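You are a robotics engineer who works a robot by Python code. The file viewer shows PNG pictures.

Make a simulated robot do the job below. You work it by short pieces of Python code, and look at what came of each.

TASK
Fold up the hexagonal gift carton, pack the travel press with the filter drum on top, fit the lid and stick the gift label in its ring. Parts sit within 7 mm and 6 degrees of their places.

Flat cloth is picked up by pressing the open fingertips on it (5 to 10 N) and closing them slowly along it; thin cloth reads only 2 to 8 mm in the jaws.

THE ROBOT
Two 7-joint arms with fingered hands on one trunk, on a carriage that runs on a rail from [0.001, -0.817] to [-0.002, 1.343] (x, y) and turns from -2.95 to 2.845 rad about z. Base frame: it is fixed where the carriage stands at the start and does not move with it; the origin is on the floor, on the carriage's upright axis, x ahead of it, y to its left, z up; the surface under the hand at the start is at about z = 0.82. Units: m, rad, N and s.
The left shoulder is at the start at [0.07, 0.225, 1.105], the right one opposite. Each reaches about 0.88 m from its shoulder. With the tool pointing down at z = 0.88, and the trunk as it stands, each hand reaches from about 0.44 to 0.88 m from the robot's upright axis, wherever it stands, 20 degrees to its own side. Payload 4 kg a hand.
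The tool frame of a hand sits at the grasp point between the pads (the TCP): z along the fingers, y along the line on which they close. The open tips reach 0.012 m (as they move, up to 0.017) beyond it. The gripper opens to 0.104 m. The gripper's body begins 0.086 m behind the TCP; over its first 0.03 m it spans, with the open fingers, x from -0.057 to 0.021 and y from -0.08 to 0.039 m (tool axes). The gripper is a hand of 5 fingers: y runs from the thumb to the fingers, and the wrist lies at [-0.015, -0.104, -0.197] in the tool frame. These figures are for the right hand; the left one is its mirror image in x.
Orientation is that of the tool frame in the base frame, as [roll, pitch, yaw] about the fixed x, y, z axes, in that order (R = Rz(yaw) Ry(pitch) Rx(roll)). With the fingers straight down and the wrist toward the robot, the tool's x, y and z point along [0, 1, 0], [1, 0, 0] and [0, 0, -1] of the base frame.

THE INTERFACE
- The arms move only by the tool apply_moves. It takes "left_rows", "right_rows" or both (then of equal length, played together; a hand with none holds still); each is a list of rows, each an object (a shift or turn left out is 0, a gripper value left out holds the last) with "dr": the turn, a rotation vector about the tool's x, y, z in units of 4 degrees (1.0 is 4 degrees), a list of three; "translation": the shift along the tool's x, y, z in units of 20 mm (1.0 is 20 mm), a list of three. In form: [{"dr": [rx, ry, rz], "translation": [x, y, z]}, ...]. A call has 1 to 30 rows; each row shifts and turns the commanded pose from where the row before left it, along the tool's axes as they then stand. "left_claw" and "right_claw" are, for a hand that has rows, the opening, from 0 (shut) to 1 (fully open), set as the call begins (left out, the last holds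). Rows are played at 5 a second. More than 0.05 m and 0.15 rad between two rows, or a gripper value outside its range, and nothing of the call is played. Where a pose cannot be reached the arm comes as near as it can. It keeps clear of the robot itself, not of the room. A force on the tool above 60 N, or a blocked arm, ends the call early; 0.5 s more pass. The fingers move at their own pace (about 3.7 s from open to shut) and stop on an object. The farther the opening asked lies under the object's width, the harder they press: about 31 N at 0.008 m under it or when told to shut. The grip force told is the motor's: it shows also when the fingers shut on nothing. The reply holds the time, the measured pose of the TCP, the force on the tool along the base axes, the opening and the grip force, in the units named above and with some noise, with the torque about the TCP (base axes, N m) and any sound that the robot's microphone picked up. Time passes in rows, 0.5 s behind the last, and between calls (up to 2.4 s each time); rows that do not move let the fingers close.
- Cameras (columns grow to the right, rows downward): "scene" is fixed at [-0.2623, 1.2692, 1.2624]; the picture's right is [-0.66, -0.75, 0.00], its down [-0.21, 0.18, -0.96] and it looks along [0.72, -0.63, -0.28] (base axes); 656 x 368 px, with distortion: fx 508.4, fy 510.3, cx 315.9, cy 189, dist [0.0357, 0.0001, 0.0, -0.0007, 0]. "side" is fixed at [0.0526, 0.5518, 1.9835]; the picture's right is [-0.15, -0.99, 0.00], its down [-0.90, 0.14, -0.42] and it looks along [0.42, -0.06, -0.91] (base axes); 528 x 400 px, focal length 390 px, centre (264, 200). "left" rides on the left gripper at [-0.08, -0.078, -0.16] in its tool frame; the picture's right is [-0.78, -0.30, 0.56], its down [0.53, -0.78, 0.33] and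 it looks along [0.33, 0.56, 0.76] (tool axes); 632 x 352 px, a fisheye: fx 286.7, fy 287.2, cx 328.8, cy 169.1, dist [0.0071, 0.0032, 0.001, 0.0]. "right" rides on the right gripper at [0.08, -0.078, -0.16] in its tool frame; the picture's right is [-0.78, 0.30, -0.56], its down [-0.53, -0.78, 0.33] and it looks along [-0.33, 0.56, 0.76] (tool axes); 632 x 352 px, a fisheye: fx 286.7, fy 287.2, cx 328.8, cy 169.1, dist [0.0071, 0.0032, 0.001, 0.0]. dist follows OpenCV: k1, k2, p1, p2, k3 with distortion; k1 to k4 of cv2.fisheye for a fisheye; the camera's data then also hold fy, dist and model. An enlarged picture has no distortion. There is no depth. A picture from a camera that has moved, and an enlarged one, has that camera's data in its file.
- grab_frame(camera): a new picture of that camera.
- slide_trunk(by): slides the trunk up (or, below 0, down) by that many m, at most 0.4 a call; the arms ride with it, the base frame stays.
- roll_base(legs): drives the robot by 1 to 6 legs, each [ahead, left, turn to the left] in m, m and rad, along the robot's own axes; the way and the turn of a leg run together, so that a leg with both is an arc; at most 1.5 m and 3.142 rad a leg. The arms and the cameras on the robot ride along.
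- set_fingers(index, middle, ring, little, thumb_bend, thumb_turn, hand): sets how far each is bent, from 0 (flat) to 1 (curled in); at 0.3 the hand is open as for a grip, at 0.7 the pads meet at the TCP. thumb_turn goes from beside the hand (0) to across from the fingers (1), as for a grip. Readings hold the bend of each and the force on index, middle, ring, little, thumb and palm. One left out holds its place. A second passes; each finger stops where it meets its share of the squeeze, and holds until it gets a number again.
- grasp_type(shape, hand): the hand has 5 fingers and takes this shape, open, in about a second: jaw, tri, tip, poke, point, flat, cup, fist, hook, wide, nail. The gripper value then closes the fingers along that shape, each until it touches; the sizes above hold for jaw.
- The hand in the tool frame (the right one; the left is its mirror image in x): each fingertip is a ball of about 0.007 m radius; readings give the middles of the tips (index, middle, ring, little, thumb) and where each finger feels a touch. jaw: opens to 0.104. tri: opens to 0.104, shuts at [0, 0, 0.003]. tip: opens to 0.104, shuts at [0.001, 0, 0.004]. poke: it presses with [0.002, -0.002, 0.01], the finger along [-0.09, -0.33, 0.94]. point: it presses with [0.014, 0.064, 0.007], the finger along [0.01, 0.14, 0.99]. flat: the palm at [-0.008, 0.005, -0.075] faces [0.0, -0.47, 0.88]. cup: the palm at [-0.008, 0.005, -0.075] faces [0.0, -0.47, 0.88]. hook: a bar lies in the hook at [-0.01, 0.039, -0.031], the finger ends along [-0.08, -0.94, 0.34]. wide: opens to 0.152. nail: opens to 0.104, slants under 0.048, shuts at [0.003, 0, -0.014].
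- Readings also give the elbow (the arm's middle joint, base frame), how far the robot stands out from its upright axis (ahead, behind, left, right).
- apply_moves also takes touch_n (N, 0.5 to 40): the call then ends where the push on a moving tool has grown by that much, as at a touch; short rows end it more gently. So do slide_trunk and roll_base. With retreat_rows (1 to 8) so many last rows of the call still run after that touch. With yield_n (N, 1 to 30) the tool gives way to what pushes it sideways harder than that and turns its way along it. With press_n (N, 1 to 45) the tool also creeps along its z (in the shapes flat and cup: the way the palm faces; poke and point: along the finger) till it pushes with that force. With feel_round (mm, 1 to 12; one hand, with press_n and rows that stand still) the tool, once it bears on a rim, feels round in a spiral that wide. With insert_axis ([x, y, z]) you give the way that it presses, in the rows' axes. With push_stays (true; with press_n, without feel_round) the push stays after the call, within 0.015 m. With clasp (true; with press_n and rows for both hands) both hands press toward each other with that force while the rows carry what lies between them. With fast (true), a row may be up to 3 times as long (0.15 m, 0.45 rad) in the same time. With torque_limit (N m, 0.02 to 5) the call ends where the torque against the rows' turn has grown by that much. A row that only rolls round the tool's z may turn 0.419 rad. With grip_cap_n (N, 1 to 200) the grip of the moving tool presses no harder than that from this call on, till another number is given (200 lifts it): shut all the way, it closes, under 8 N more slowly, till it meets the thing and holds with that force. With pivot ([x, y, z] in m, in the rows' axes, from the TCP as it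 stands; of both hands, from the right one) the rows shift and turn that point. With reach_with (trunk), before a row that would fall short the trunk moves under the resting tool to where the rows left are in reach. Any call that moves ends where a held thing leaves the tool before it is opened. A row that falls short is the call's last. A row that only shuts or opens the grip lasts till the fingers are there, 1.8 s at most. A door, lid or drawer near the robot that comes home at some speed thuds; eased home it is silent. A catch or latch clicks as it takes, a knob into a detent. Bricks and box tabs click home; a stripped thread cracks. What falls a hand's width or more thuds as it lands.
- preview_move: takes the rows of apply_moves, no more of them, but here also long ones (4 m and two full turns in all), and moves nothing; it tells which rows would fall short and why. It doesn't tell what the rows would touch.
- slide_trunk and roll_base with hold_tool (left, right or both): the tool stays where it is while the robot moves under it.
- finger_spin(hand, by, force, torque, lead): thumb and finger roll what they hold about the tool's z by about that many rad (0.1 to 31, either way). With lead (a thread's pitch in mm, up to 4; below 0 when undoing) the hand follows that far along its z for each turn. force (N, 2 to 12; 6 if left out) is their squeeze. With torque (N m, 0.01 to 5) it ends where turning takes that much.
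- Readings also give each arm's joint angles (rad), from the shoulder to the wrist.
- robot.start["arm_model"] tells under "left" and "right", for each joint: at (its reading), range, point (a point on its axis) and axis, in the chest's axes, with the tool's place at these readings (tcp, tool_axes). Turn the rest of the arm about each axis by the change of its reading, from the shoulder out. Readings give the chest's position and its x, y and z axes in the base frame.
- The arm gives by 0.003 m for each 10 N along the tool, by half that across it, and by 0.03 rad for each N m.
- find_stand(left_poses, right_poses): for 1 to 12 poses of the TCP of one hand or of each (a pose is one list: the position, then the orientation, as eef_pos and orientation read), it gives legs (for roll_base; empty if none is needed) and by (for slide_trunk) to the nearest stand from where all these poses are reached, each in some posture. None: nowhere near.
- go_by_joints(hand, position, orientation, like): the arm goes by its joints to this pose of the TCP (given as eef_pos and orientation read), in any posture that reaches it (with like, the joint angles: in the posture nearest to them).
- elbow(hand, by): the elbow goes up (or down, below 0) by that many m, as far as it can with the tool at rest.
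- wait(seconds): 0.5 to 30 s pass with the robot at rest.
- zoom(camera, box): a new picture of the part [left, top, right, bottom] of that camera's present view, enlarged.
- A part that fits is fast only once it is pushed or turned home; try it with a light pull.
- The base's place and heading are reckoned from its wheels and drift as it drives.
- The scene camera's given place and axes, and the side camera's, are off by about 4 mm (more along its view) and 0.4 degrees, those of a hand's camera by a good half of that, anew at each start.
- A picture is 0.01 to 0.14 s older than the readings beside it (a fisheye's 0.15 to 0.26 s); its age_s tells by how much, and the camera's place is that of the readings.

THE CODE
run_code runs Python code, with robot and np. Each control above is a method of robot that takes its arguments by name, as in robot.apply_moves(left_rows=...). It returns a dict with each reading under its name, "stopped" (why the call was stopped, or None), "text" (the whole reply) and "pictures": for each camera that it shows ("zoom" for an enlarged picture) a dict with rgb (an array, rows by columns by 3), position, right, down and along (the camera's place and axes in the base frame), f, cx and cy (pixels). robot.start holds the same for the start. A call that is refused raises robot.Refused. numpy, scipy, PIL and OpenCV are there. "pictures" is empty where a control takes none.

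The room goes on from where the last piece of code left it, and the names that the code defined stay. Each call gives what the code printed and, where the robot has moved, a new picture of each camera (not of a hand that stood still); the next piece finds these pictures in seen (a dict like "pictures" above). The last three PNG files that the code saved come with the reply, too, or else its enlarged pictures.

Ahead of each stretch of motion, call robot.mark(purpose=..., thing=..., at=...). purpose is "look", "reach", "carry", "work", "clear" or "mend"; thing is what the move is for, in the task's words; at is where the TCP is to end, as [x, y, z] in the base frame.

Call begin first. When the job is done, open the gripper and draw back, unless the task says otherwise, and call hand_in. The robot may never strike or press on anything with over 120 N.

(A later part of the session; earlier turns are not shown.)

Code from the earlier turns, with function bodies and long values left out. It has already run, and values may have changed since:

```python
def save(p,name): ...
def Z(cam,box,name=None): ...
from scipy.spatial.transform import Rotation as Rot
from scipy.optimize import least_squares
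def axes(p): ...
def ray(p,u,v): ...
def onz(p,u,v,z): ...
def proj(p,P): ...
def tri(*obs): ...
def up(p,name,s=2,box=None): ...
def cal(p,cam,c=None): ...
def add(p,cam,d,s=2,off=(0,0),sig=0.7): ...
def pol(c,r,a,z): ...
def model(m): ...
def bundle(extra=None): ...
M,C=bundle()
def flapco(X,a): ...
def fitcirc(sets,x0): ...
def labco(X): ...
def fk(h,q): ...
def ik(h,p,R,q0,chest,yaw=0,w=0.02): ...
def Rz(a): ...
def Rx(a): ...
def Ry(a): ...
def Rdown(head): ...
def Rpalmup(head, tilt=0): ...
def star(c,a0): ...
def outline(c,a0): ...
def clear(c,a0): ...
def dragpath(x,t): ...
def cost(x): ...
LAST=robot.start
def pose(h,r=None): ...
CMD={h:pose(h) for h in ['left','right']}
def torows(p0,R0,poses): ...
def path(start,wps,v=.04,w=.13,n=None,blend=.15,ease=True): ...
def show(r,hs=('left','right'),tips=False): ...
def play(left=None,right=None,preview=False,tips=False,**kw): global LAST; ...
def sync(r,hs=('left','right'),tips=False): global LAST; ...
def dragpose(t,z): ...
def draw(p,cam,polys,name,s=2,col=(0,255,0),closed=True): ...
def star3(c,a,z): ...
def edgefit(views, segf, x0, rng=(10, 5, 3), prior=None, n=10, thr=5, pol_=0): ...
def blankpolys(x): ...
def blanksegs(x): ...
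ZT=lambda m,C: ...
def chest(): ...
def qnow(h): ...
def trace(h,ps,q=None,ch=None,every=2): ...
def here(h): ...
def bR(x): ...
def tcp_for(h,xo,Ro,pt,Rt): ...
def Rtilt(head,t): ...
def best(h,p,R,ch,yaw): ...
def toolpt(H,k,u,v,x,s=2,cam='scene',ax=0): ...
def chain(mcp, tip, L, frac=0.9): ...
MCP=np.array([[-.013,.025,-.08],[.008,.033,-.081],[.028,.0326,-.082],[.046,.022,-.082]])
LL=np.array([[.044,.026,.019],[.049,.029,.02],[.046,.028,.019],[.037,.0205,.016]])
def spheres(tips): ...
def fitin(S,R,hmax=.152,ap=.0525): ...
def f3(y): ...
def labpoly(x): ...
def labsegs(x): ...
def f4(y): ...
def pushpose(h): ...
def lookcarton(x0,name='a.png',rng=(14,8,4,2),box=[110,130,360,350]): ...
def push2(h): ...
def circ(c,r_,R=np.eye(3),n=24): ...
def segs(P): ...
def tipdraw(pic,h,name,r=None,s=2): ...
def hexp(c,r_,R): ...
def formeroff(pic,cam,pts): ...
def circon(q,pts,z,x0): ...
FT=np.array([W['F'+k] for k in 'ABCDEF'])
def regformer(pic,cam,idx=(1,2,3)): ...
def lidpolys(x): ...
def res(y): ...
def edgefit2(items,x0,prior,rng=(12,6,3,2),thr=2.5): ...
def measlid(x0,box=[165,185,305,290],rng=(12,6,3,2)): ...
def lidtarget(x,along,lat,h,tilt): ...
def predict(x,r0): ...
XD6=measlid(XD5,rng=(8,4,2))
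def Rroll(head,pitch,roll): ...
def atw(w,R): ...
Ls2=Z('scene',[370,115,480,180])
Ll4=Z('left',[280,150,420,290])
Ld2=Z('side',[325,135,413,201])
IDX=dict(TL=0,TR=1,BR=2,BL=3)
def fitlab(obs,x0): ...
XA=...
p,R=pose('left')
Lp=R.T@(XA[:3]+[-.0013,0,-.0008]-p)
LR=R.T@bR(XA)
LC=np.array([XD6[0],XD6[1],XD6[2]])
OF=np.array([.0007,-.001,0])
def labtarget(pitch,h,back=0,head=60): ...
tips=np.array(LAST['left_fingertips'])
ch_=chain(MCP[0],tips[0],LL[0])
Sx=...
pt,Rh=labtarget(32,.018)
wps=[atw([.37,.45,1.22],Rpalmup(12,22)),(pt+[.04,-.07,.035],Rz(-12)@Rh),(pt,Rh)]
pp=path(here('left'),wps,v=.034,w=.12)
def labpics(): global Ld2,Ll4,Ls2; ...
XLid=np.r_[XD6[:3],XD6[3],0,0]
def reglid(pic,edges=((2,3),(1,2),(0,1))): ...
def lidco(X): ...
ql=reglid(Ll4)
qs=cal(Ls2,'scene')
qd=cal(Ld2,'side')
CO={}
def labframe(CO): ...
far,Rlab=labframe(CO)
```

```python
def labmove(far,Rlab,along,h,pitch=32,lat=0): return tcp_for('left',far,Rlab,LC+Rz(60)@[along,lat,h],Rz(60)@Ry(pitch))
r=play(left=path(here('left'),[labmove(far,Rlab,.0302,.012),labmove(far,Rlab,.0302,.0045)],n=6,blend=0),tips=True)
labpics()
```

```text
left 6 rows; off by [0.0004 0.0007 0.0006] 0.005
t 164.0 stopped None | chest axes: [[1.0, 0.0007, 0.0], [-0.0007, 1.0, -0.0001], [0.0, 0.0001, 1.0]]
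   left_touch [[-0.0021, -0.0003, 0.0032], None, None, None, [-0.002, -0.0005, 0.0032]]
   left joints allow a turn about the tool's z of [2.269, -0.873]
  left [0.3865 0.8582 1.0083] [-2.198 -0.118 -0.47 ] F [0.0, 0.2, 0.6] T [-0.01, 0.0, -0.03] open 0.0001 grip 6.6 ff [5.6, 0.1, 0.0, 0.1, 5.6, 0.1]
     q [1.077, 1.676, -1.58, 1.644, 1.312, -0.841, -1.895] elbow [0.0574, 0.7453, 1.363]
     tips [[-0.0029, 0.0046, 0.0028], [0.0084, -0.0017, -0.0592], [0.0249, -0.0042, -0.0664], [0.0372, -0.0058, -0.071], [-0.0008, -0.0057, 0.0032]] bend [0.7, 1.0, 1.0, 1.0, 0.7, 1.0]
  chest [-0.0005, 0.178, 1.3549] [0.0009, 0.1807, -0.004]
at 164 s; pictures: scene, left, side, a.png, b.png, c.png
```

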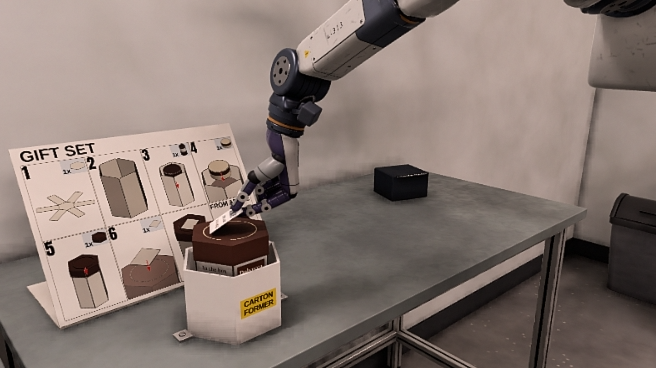

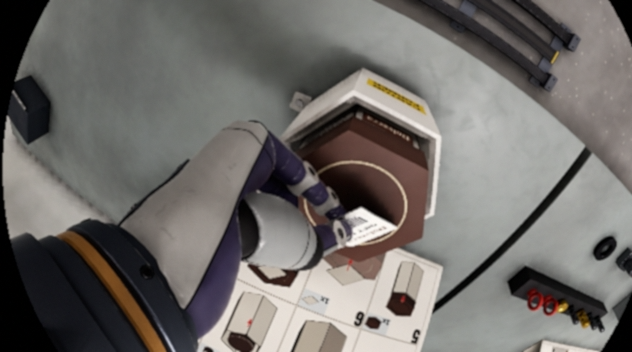

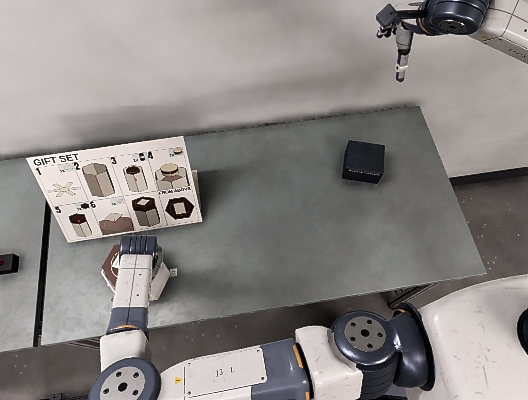

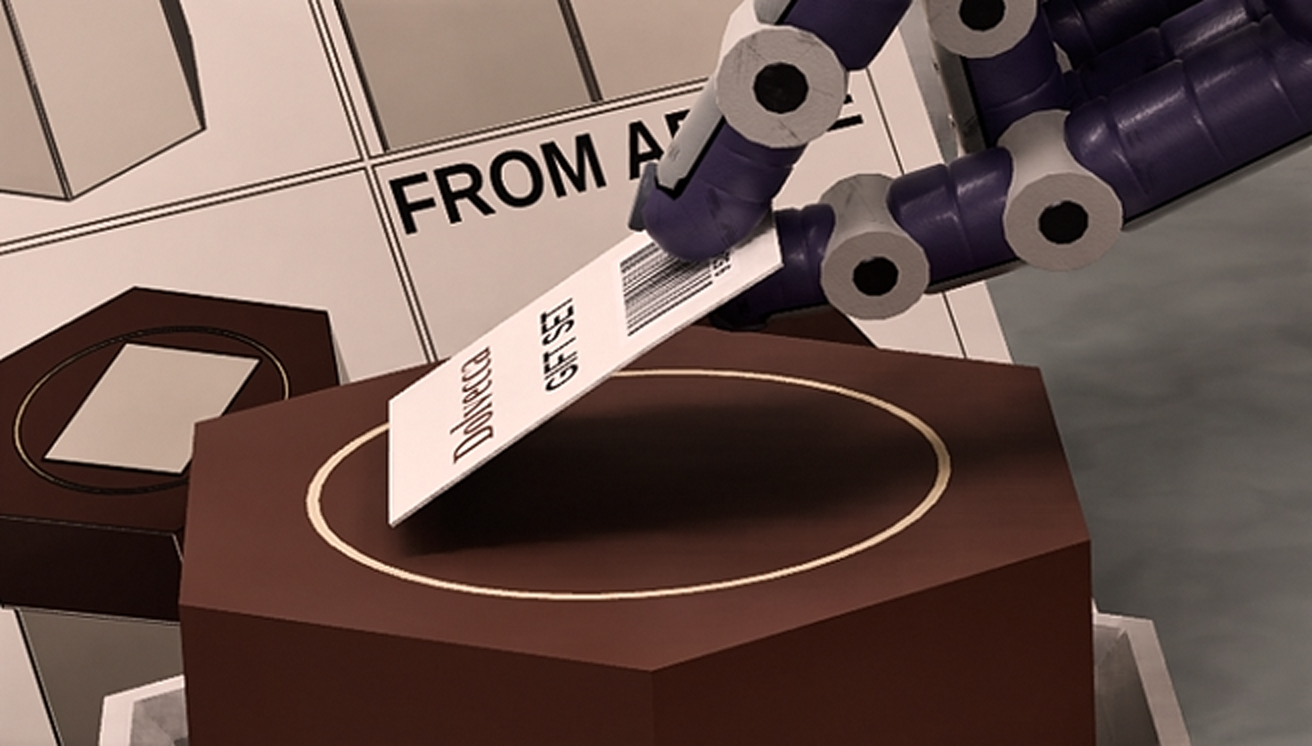

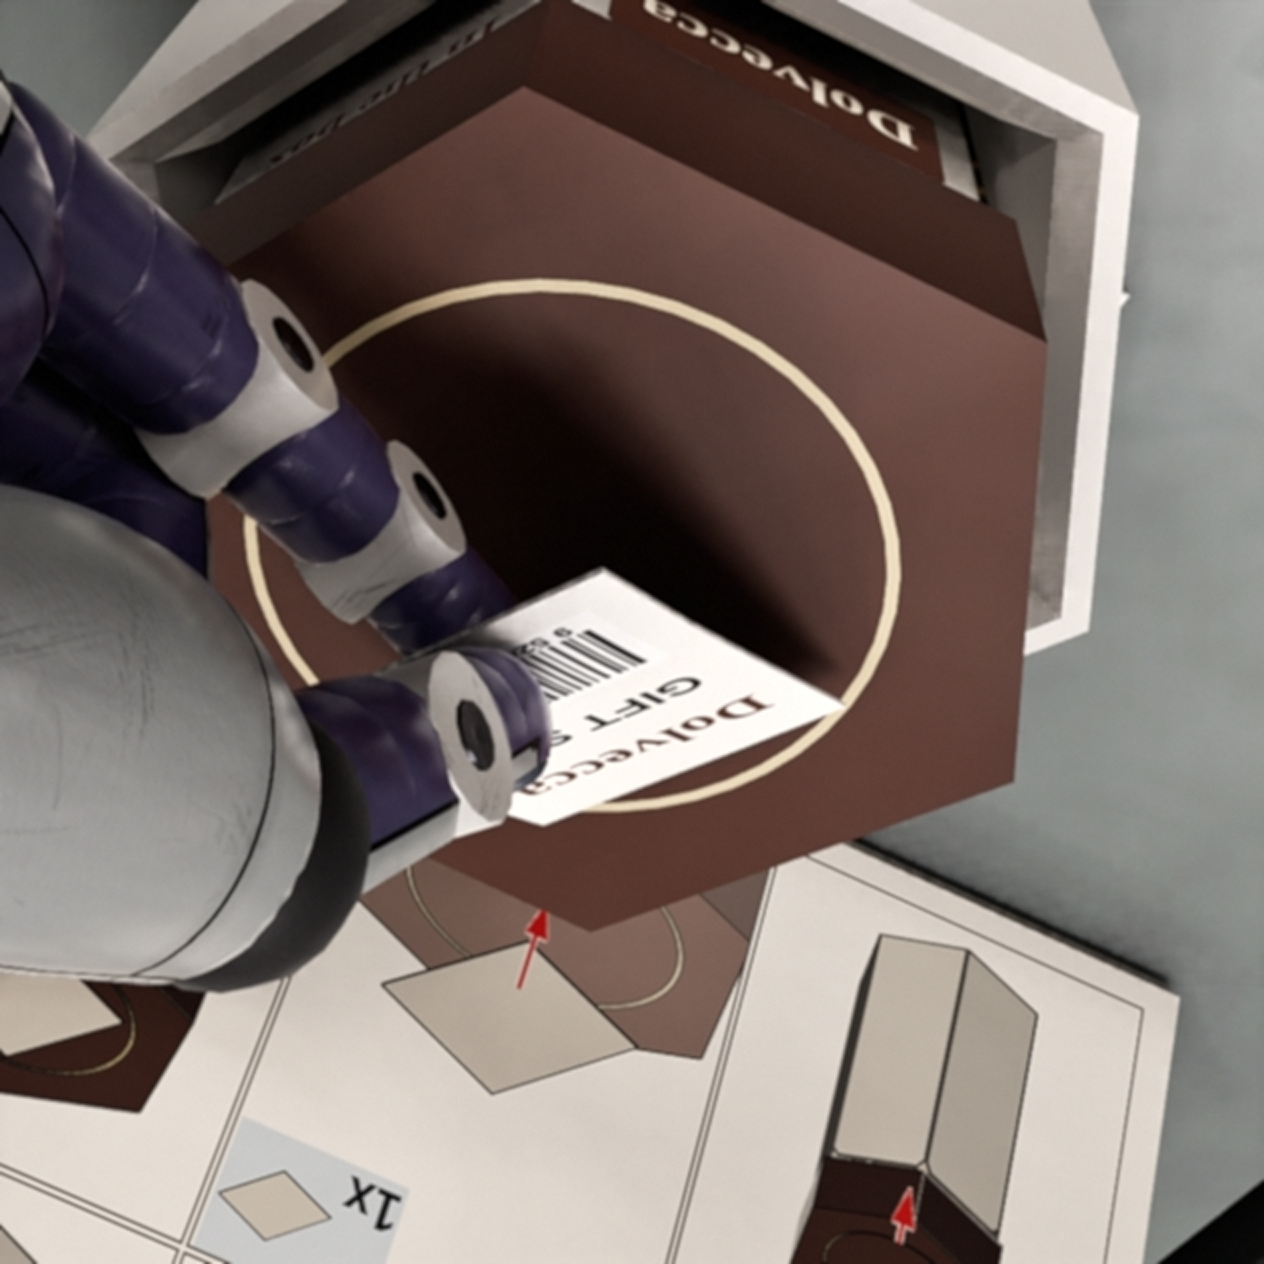

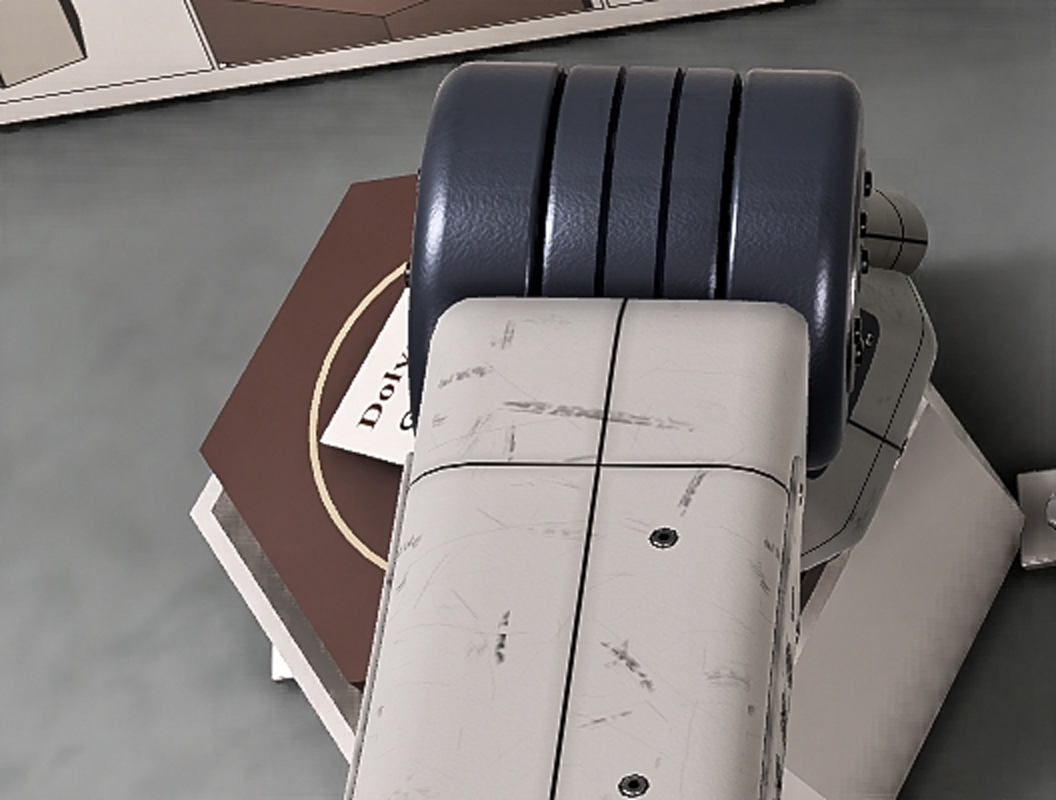

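```python
print({k:(v if k not in ('pictures','text') else '...') for k,v in LAST.items()} if isinstance(LAST,dict) else LAST)
labpics()
```

```text
{'stopped': None, 'text': '...', 'time_s': 164.0, 'left_eef_pos': [0.3865, 0.8582, 1.0083], 'left_orientation': [-2.198, -0.118, -0.47], 'left_contact_force': [0.0, 0.2, 0.6], 'left_torque': [-0.01, 0.0, -0.03], 'left_opening': 0.0001, 'left_finger_force': 6.6, 'left_shape': 'tip', 'left_bend': [0.7, 1.0, 1.0, 1.0, 0.7, 1.0], 'left_finger forces': [5.6, 0.1, 0.0, 0.1, 5.6, 0.1], 'left_fingertips': [[-0.0029, 0.0046, 0.0028], [0.0084, -0.0017, -0.0592], [0.0249, -0.0042, -0.0664], [0.0372, -0.0058, -0.071], [-0.0008, -0.0057, 0.0032]], 'left_touch': [[-0.0021, -0.0003, 0.0032], None, None, None, [-0.002, -0.0005, 0.0032]], 'left_joint angles': [1.077, 1.676, -1.58, 1.644, 1.312, -0.841, -1.895], 'left_elbow': [0.0574, 0.7453, 1.363], 'right_eef_pos': [0.6046, 0.2115, 1.3964], 'right_orientation': [-3.141, 0.0, 1.572], 'right_contact_force': [0.2, 0.1, -0.2], 'right_torque': [0.01, -0.01, -0.01], 'right_opening': 0.1037, 'right_finger_force': 0.0, 'right_shape': 'jaw', 'right_bend': [0.3, 0.3, 0.3, 0.3, 0.3, 0.97], 'right_finger forces': [0.1, 0.1, 0.0, 0.0, 0.0, 0.0], 'right_fingertips': [[0.0062, 0.0583, 0.0027], [-0.0111, 0.0587, 0.0042], [-0.0278, 0.0597, 0.0001], [-0.0431, 0.057, -0.0183], [0.0007, -0.0592, 0.0026]], 'right_joint angles': [1.957, 0.164, -1.386, 1.306, -1.857, 1.635, -2.033], 'right_elbow': [0.3822, -0.0812, 1.4878], "left joints allow a turn about the tool's z of": [2.269, -0.873], 'trunk travel left (down, up)': [-0.85, 0.09], 'robot x, y, heading': [0.0009, 0.1807, -0.004], 'stands out': [0.681, 0.228, 1.384, 1.216], 'chest position': [-0.0005, 0.178, 1.3549], 'chest axes': [[1.0, 0.0007, 0.0], [-0.0007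, 1.0, -0.0001], [0.0, 0.0001, 1.0]], 'pictures': '...'}
at 164 s; pictures: a.png, b.png, c.png
```

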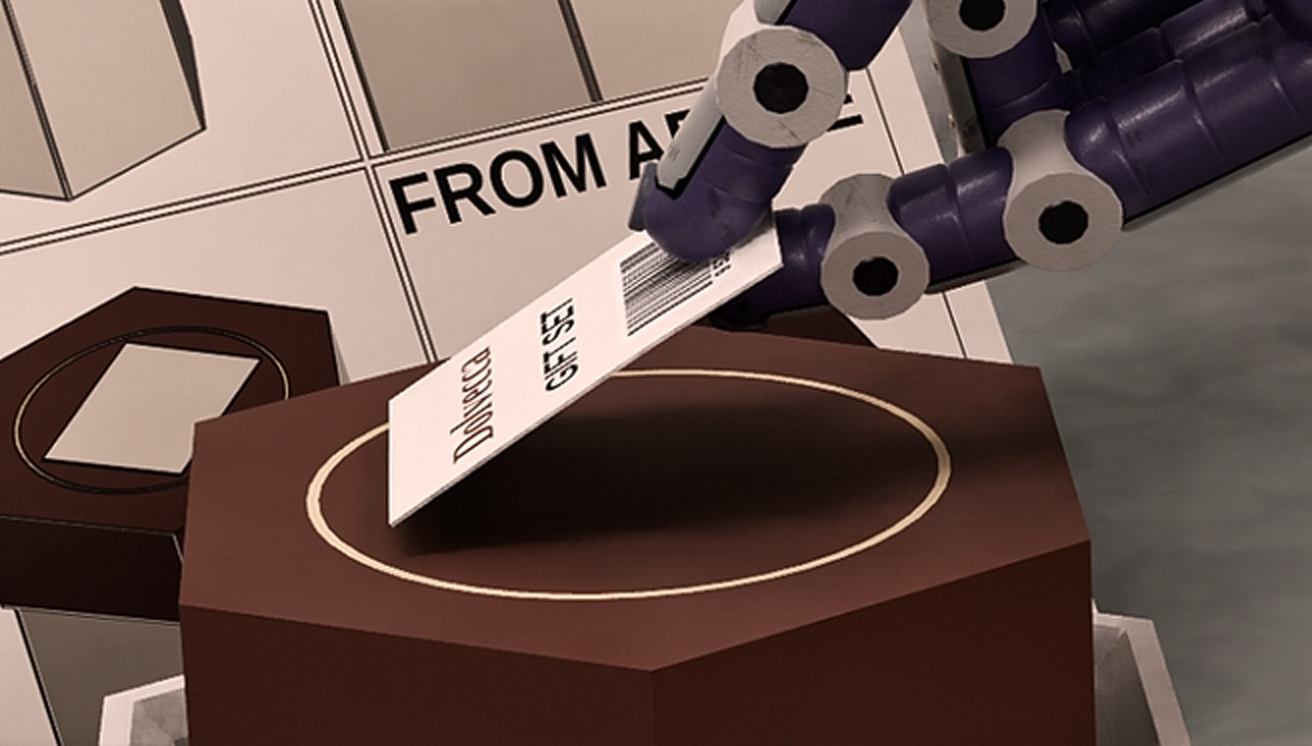

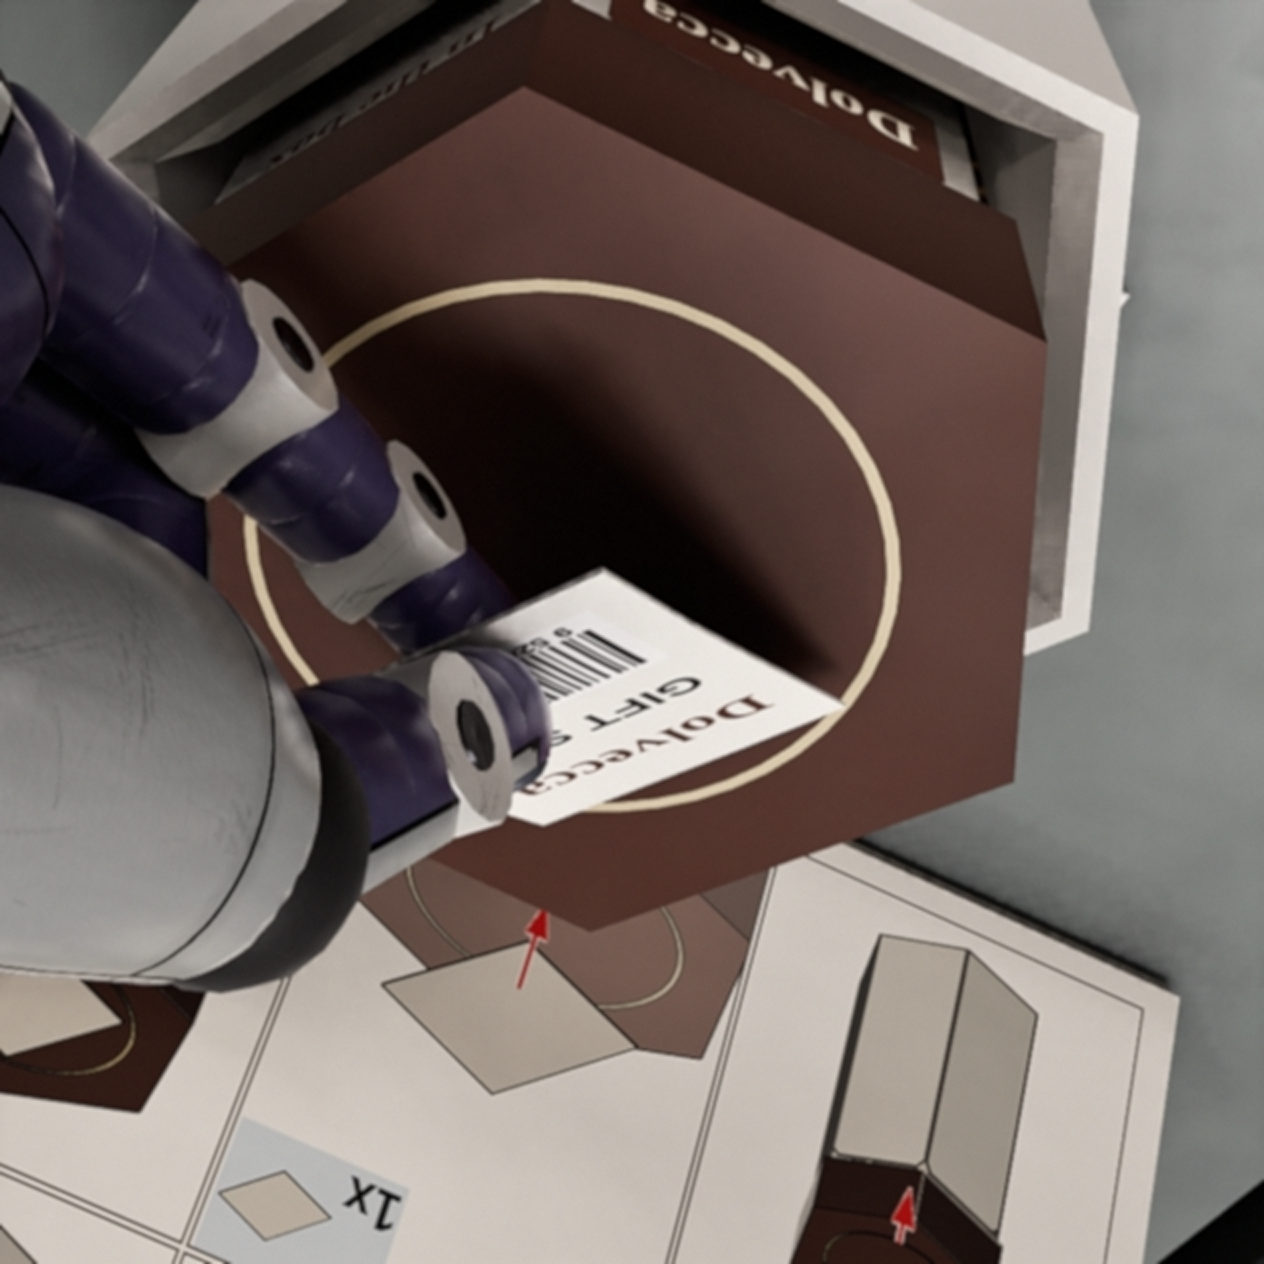

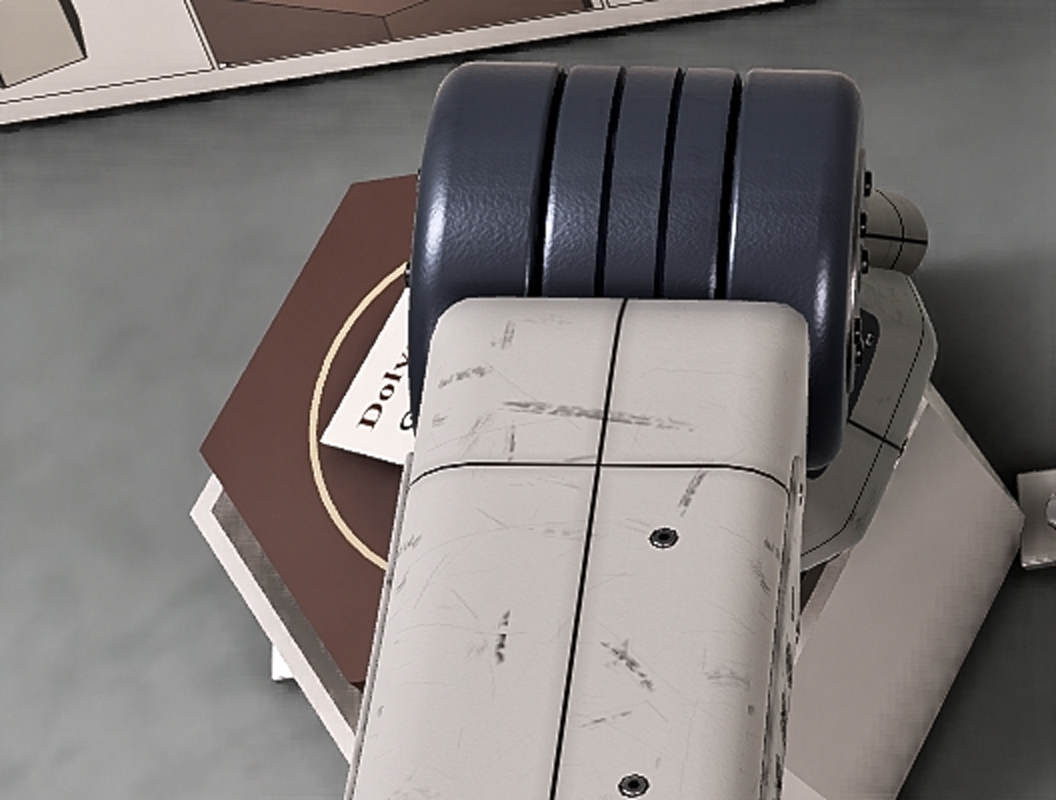

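```python
qh=reglid(Ll4); qs=cal(Ls2,'scene'); qd=cal(Ld2,'side')
CO={}
for k,a,b in (('TL',(390,524),(847,705)),('TR',(389,401),(543,826)),('BL',(782,262),(603,568))):
    r=tri((qs,a[0]/2,a[1]/2),(qh,b[0]/2,b[1]/2)); X=r[0] if isinstance(r,tuple) else r
    CO[k]=X; print(k,r,lidco(X).round(4))
far,Rlab=labframe(CO); print(lidco(far).round(4),Rot.from_matrix(Rlab).as_euler('ZYX',degrees=True))
p,R=pose('left'); print('tcp',lidco(p).round(4)); print((Rz(-60)@R).round(3))
for t in LAST['left_fingertips']: print(lidco(p+R@np.array(t)).round(4))
```

```text
fit pts [56, 70] median res 0.25
cam [ 0.0031 -0.004  -0.0014  0.0048  0.004   0.0016]
TL (array([0.3875, 0.9142, 0.9779]), [0.00045441518640718337, 0.00045441518640686553]) [0.0314 0.023  0.0053]
TR (array([0.428 , 0.8912, 0.9778]), [0.0006548480427679387, 0.0006548480427681537]) [ 0.0318 -0.0236  0.0053]
BL (array([0.3621, 0.87  , 1.0096]), [0.00017780264845306012, 0.00017780264845299363]) [-0.0196  0.0229  0.037 ]
[ 0.0316 -0.0003  0.0053] [60.3184 31.8554 -0.0215]
tcp [-0.0176 -0.0041  0.0358]
[[ 0.053 -0.581  0.812]
 [-0.992 -0.127 -0.026]
 [ 0.118 -0.804 -0.583]]
[-0.0181 -0.0019  0.0301]
[-0.0642 -0.0107  0.0726]
[-0.0677 -0.0266  0.0808]
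[-0.0699 -0.0385  0.0862]
[-0.0117 -0.0027  0.0384]
at 164 s; pictures: none, as the robot has not moved
```

```python
p,R=CMD['left']
tgt=p+Rz(60)@np.array([-0.002,0.0002,-0.008])
robot.mark(purpose='carry',thing='gift label',at=[float(x) for x in tgt])
r=play(left=path((p,R),[(tgt,R)],n=3),touch_n=3,tips=True)
labpics()
```

```text
left 3 rows; off by [ 0.0005  0.0003 -0.0012] 0.0011
t 165.0 stopped None | chest axes: [[1.0, 0.0008, 0.0], [-0.0008, 1.0, 0.0], [0.0, 0.0, 1.0]]
   left_touch [[-0.0023, -0.0001, 0.0035], None, None, None, [-0.0025, 0.0002, 0.0029]]
   left joints allow a turn about the tool's z of [2.269, -0.873]
  left [0.3855 0.8562 0.9985] [-2.202 -0.116 -0.467] F [-0.3, -0.2, -0.5] T [0.01, -0.01, 0.0] open 0.0001 grip 6.7 ff [5.5, 0.0, 0.0, 0.0, 5.7, 0.0]
     q [1.063, 1.669, -1.593, 1.642, 1.302, -0.819, -1.878] elbow [0.0565, 0.7444, 1.3617]
     tips [[-0.0029, 0.0046, 0.0028], [0.0084, -0.0017, -0.0592], [0.0249, -0.0042, -0.0664], [0.0372, -0.0058, -0.071], [-0.0008, -0.0057, 0.0032]] bend [0.7, 1.0, 1.0, 1.0, 0.7, 1.0]
  chest [-0.0005, 0.178, 1.3549] [0.0009, 0.1807, -0.004]
at 165 s; pictures: scene, left, side, a.png, b.png, c.png
```

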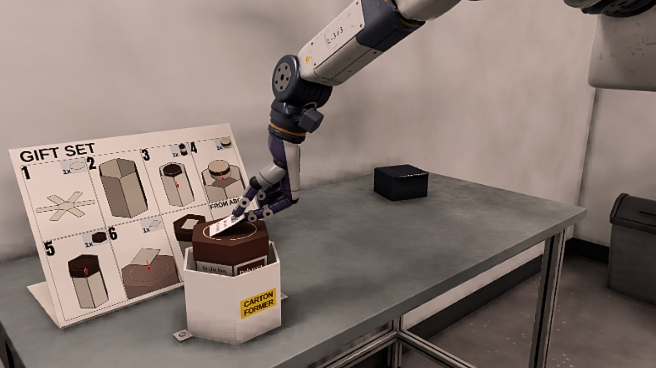

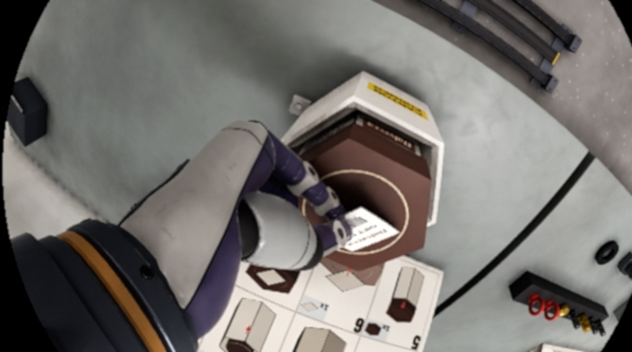

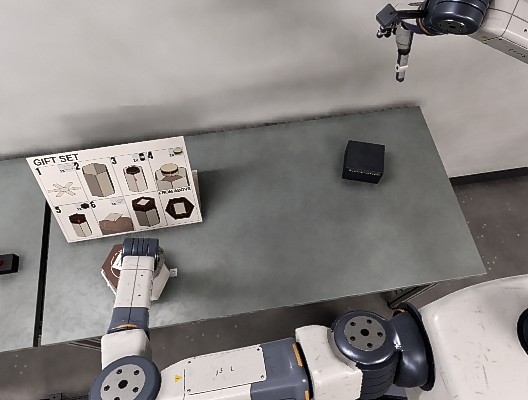

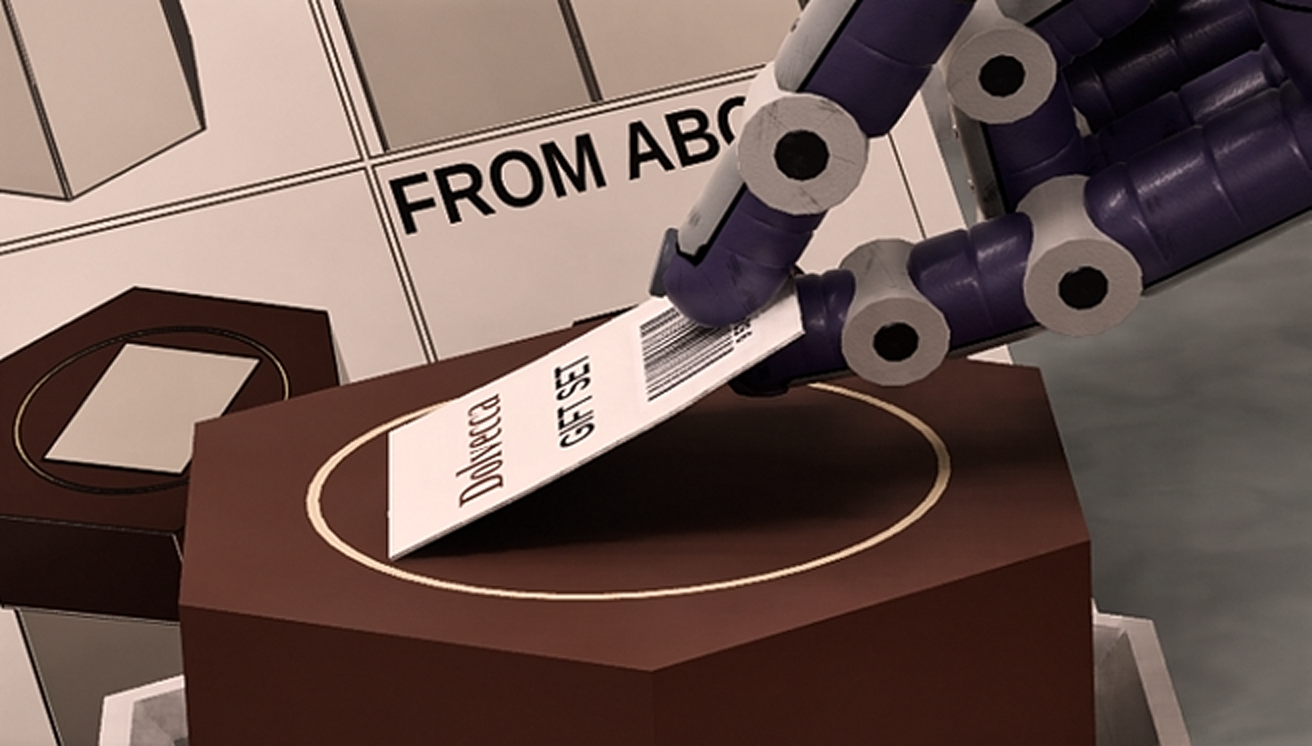

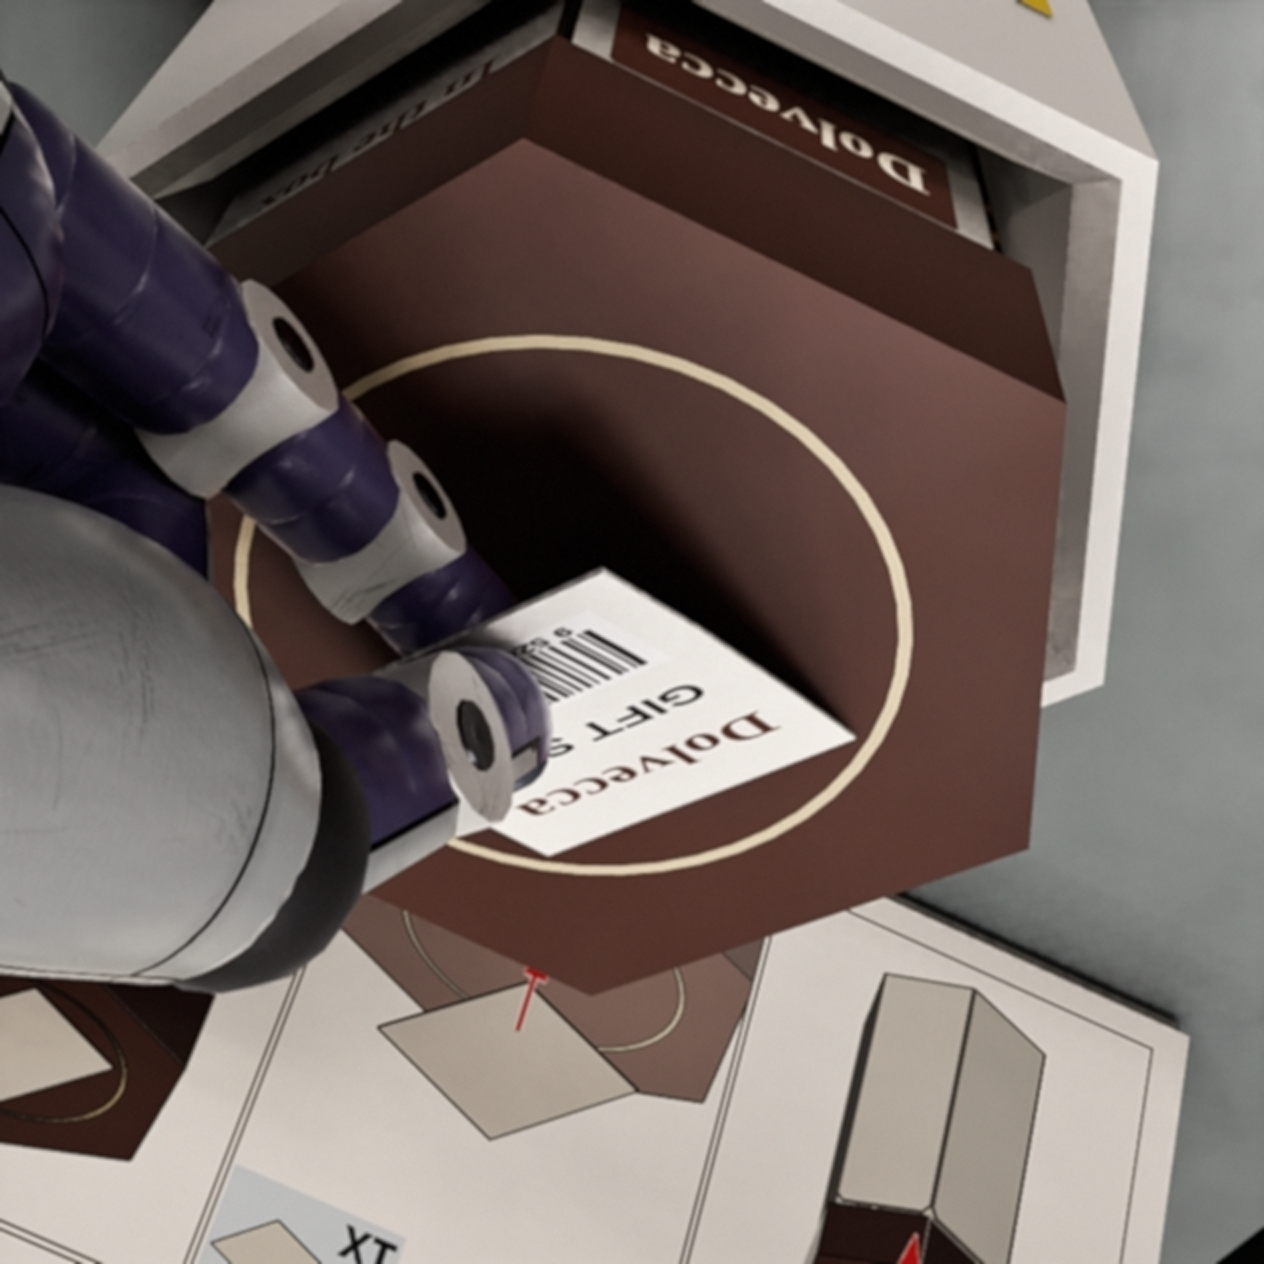

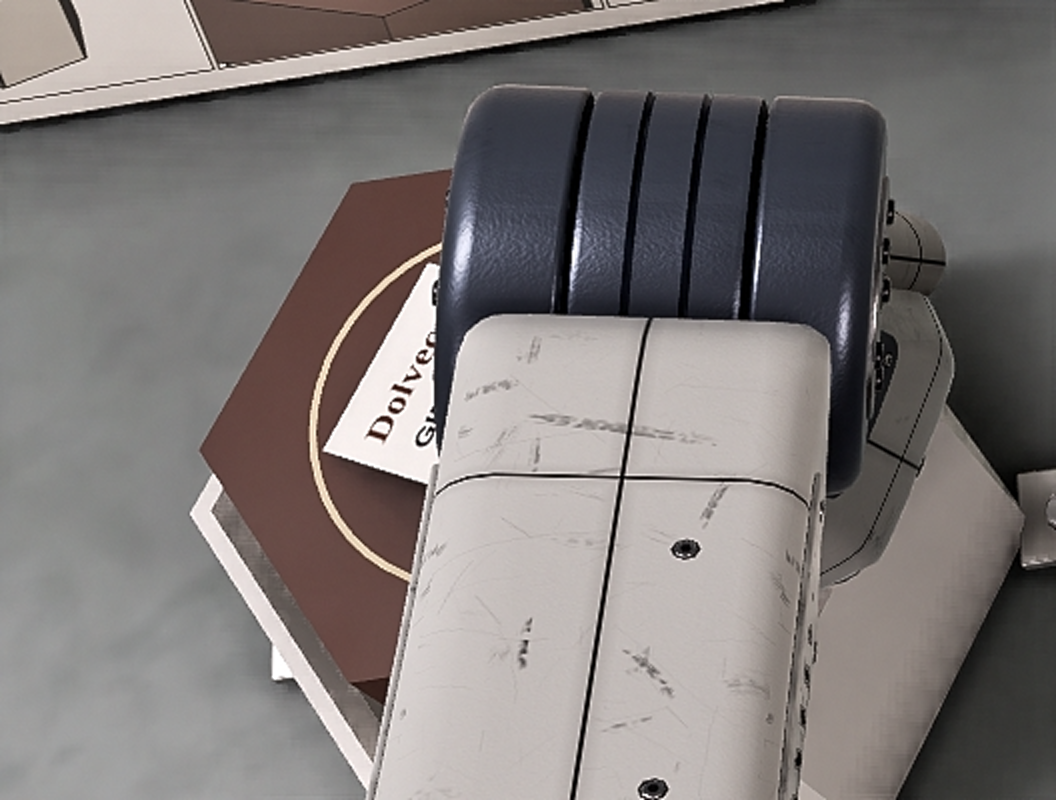

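```python
r=robot.set_fingers(thumb_bend=0.52,hand='left'); sync(r,['left'],tips=True); print(r['text'][:300])
labpics()
```

```text
t 166.3 stopped None | chest axes: [[1.0, 0.0007, 0.0], [-0.0007, 1.0, 0.0], [0.0, 0.0, 1.0]]
   left_mean force [0.21, 0.18, -0.12]
   left_touch [[-0.0022, 0.0003, 0.0034], None, None, None, None]
   right_mean force [0.1, 0.28, 0.06]
  left [0.3858 0.8561 0.9987] [-2.201 -0.117 -0.466] F [-0.1, -0.1, 0.0] T [0.0, 0.0, 0.02] open 0.0151 grip 0.8 ff [1.0, 0.1, 0.0, 0.0, 0.0, 0.0]
     q [1.063, 1.669, -1.592, 1.642, 1.302, -0.819, -1.88] elbow [0.0565, 0.7444, 1.3617]
     tips [[-0.0029, 0.0046, 0.0028], [0.0084, -0.0017, -0.0592], [0.0249, -0.0042, -0.0664], [0.0359, -0.0062, -0.0711], [0.0012, -0.0245, 0.0046]] bend [0.7, 1.0, 1.0, 1.0, 0.59, 1.0]
  chest [-0.0005, 0.1779, 1.3549] [0.0009, 0.1807, -0.004]
time_s: 166.3
left_eef_pos: [0.3858, 0.8561, 0.9987]
left_orientation: [-2.201, -0.117, -0.466]
left_contact_force: [-0.1, -0.1, 0.0]
left_mean force: [0.21, 0.18, -0.12]
left_torque: [0.0, 0.0, 0.02]
left_opening: 0.0151
left_finger_force: 0.8
left_shape: fingers
left_bend: [0.7, 1.0, 1.0, 1.0, 0.5
at 166 s; pictures: scene, left, side, a.png, b.png, c.png
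```

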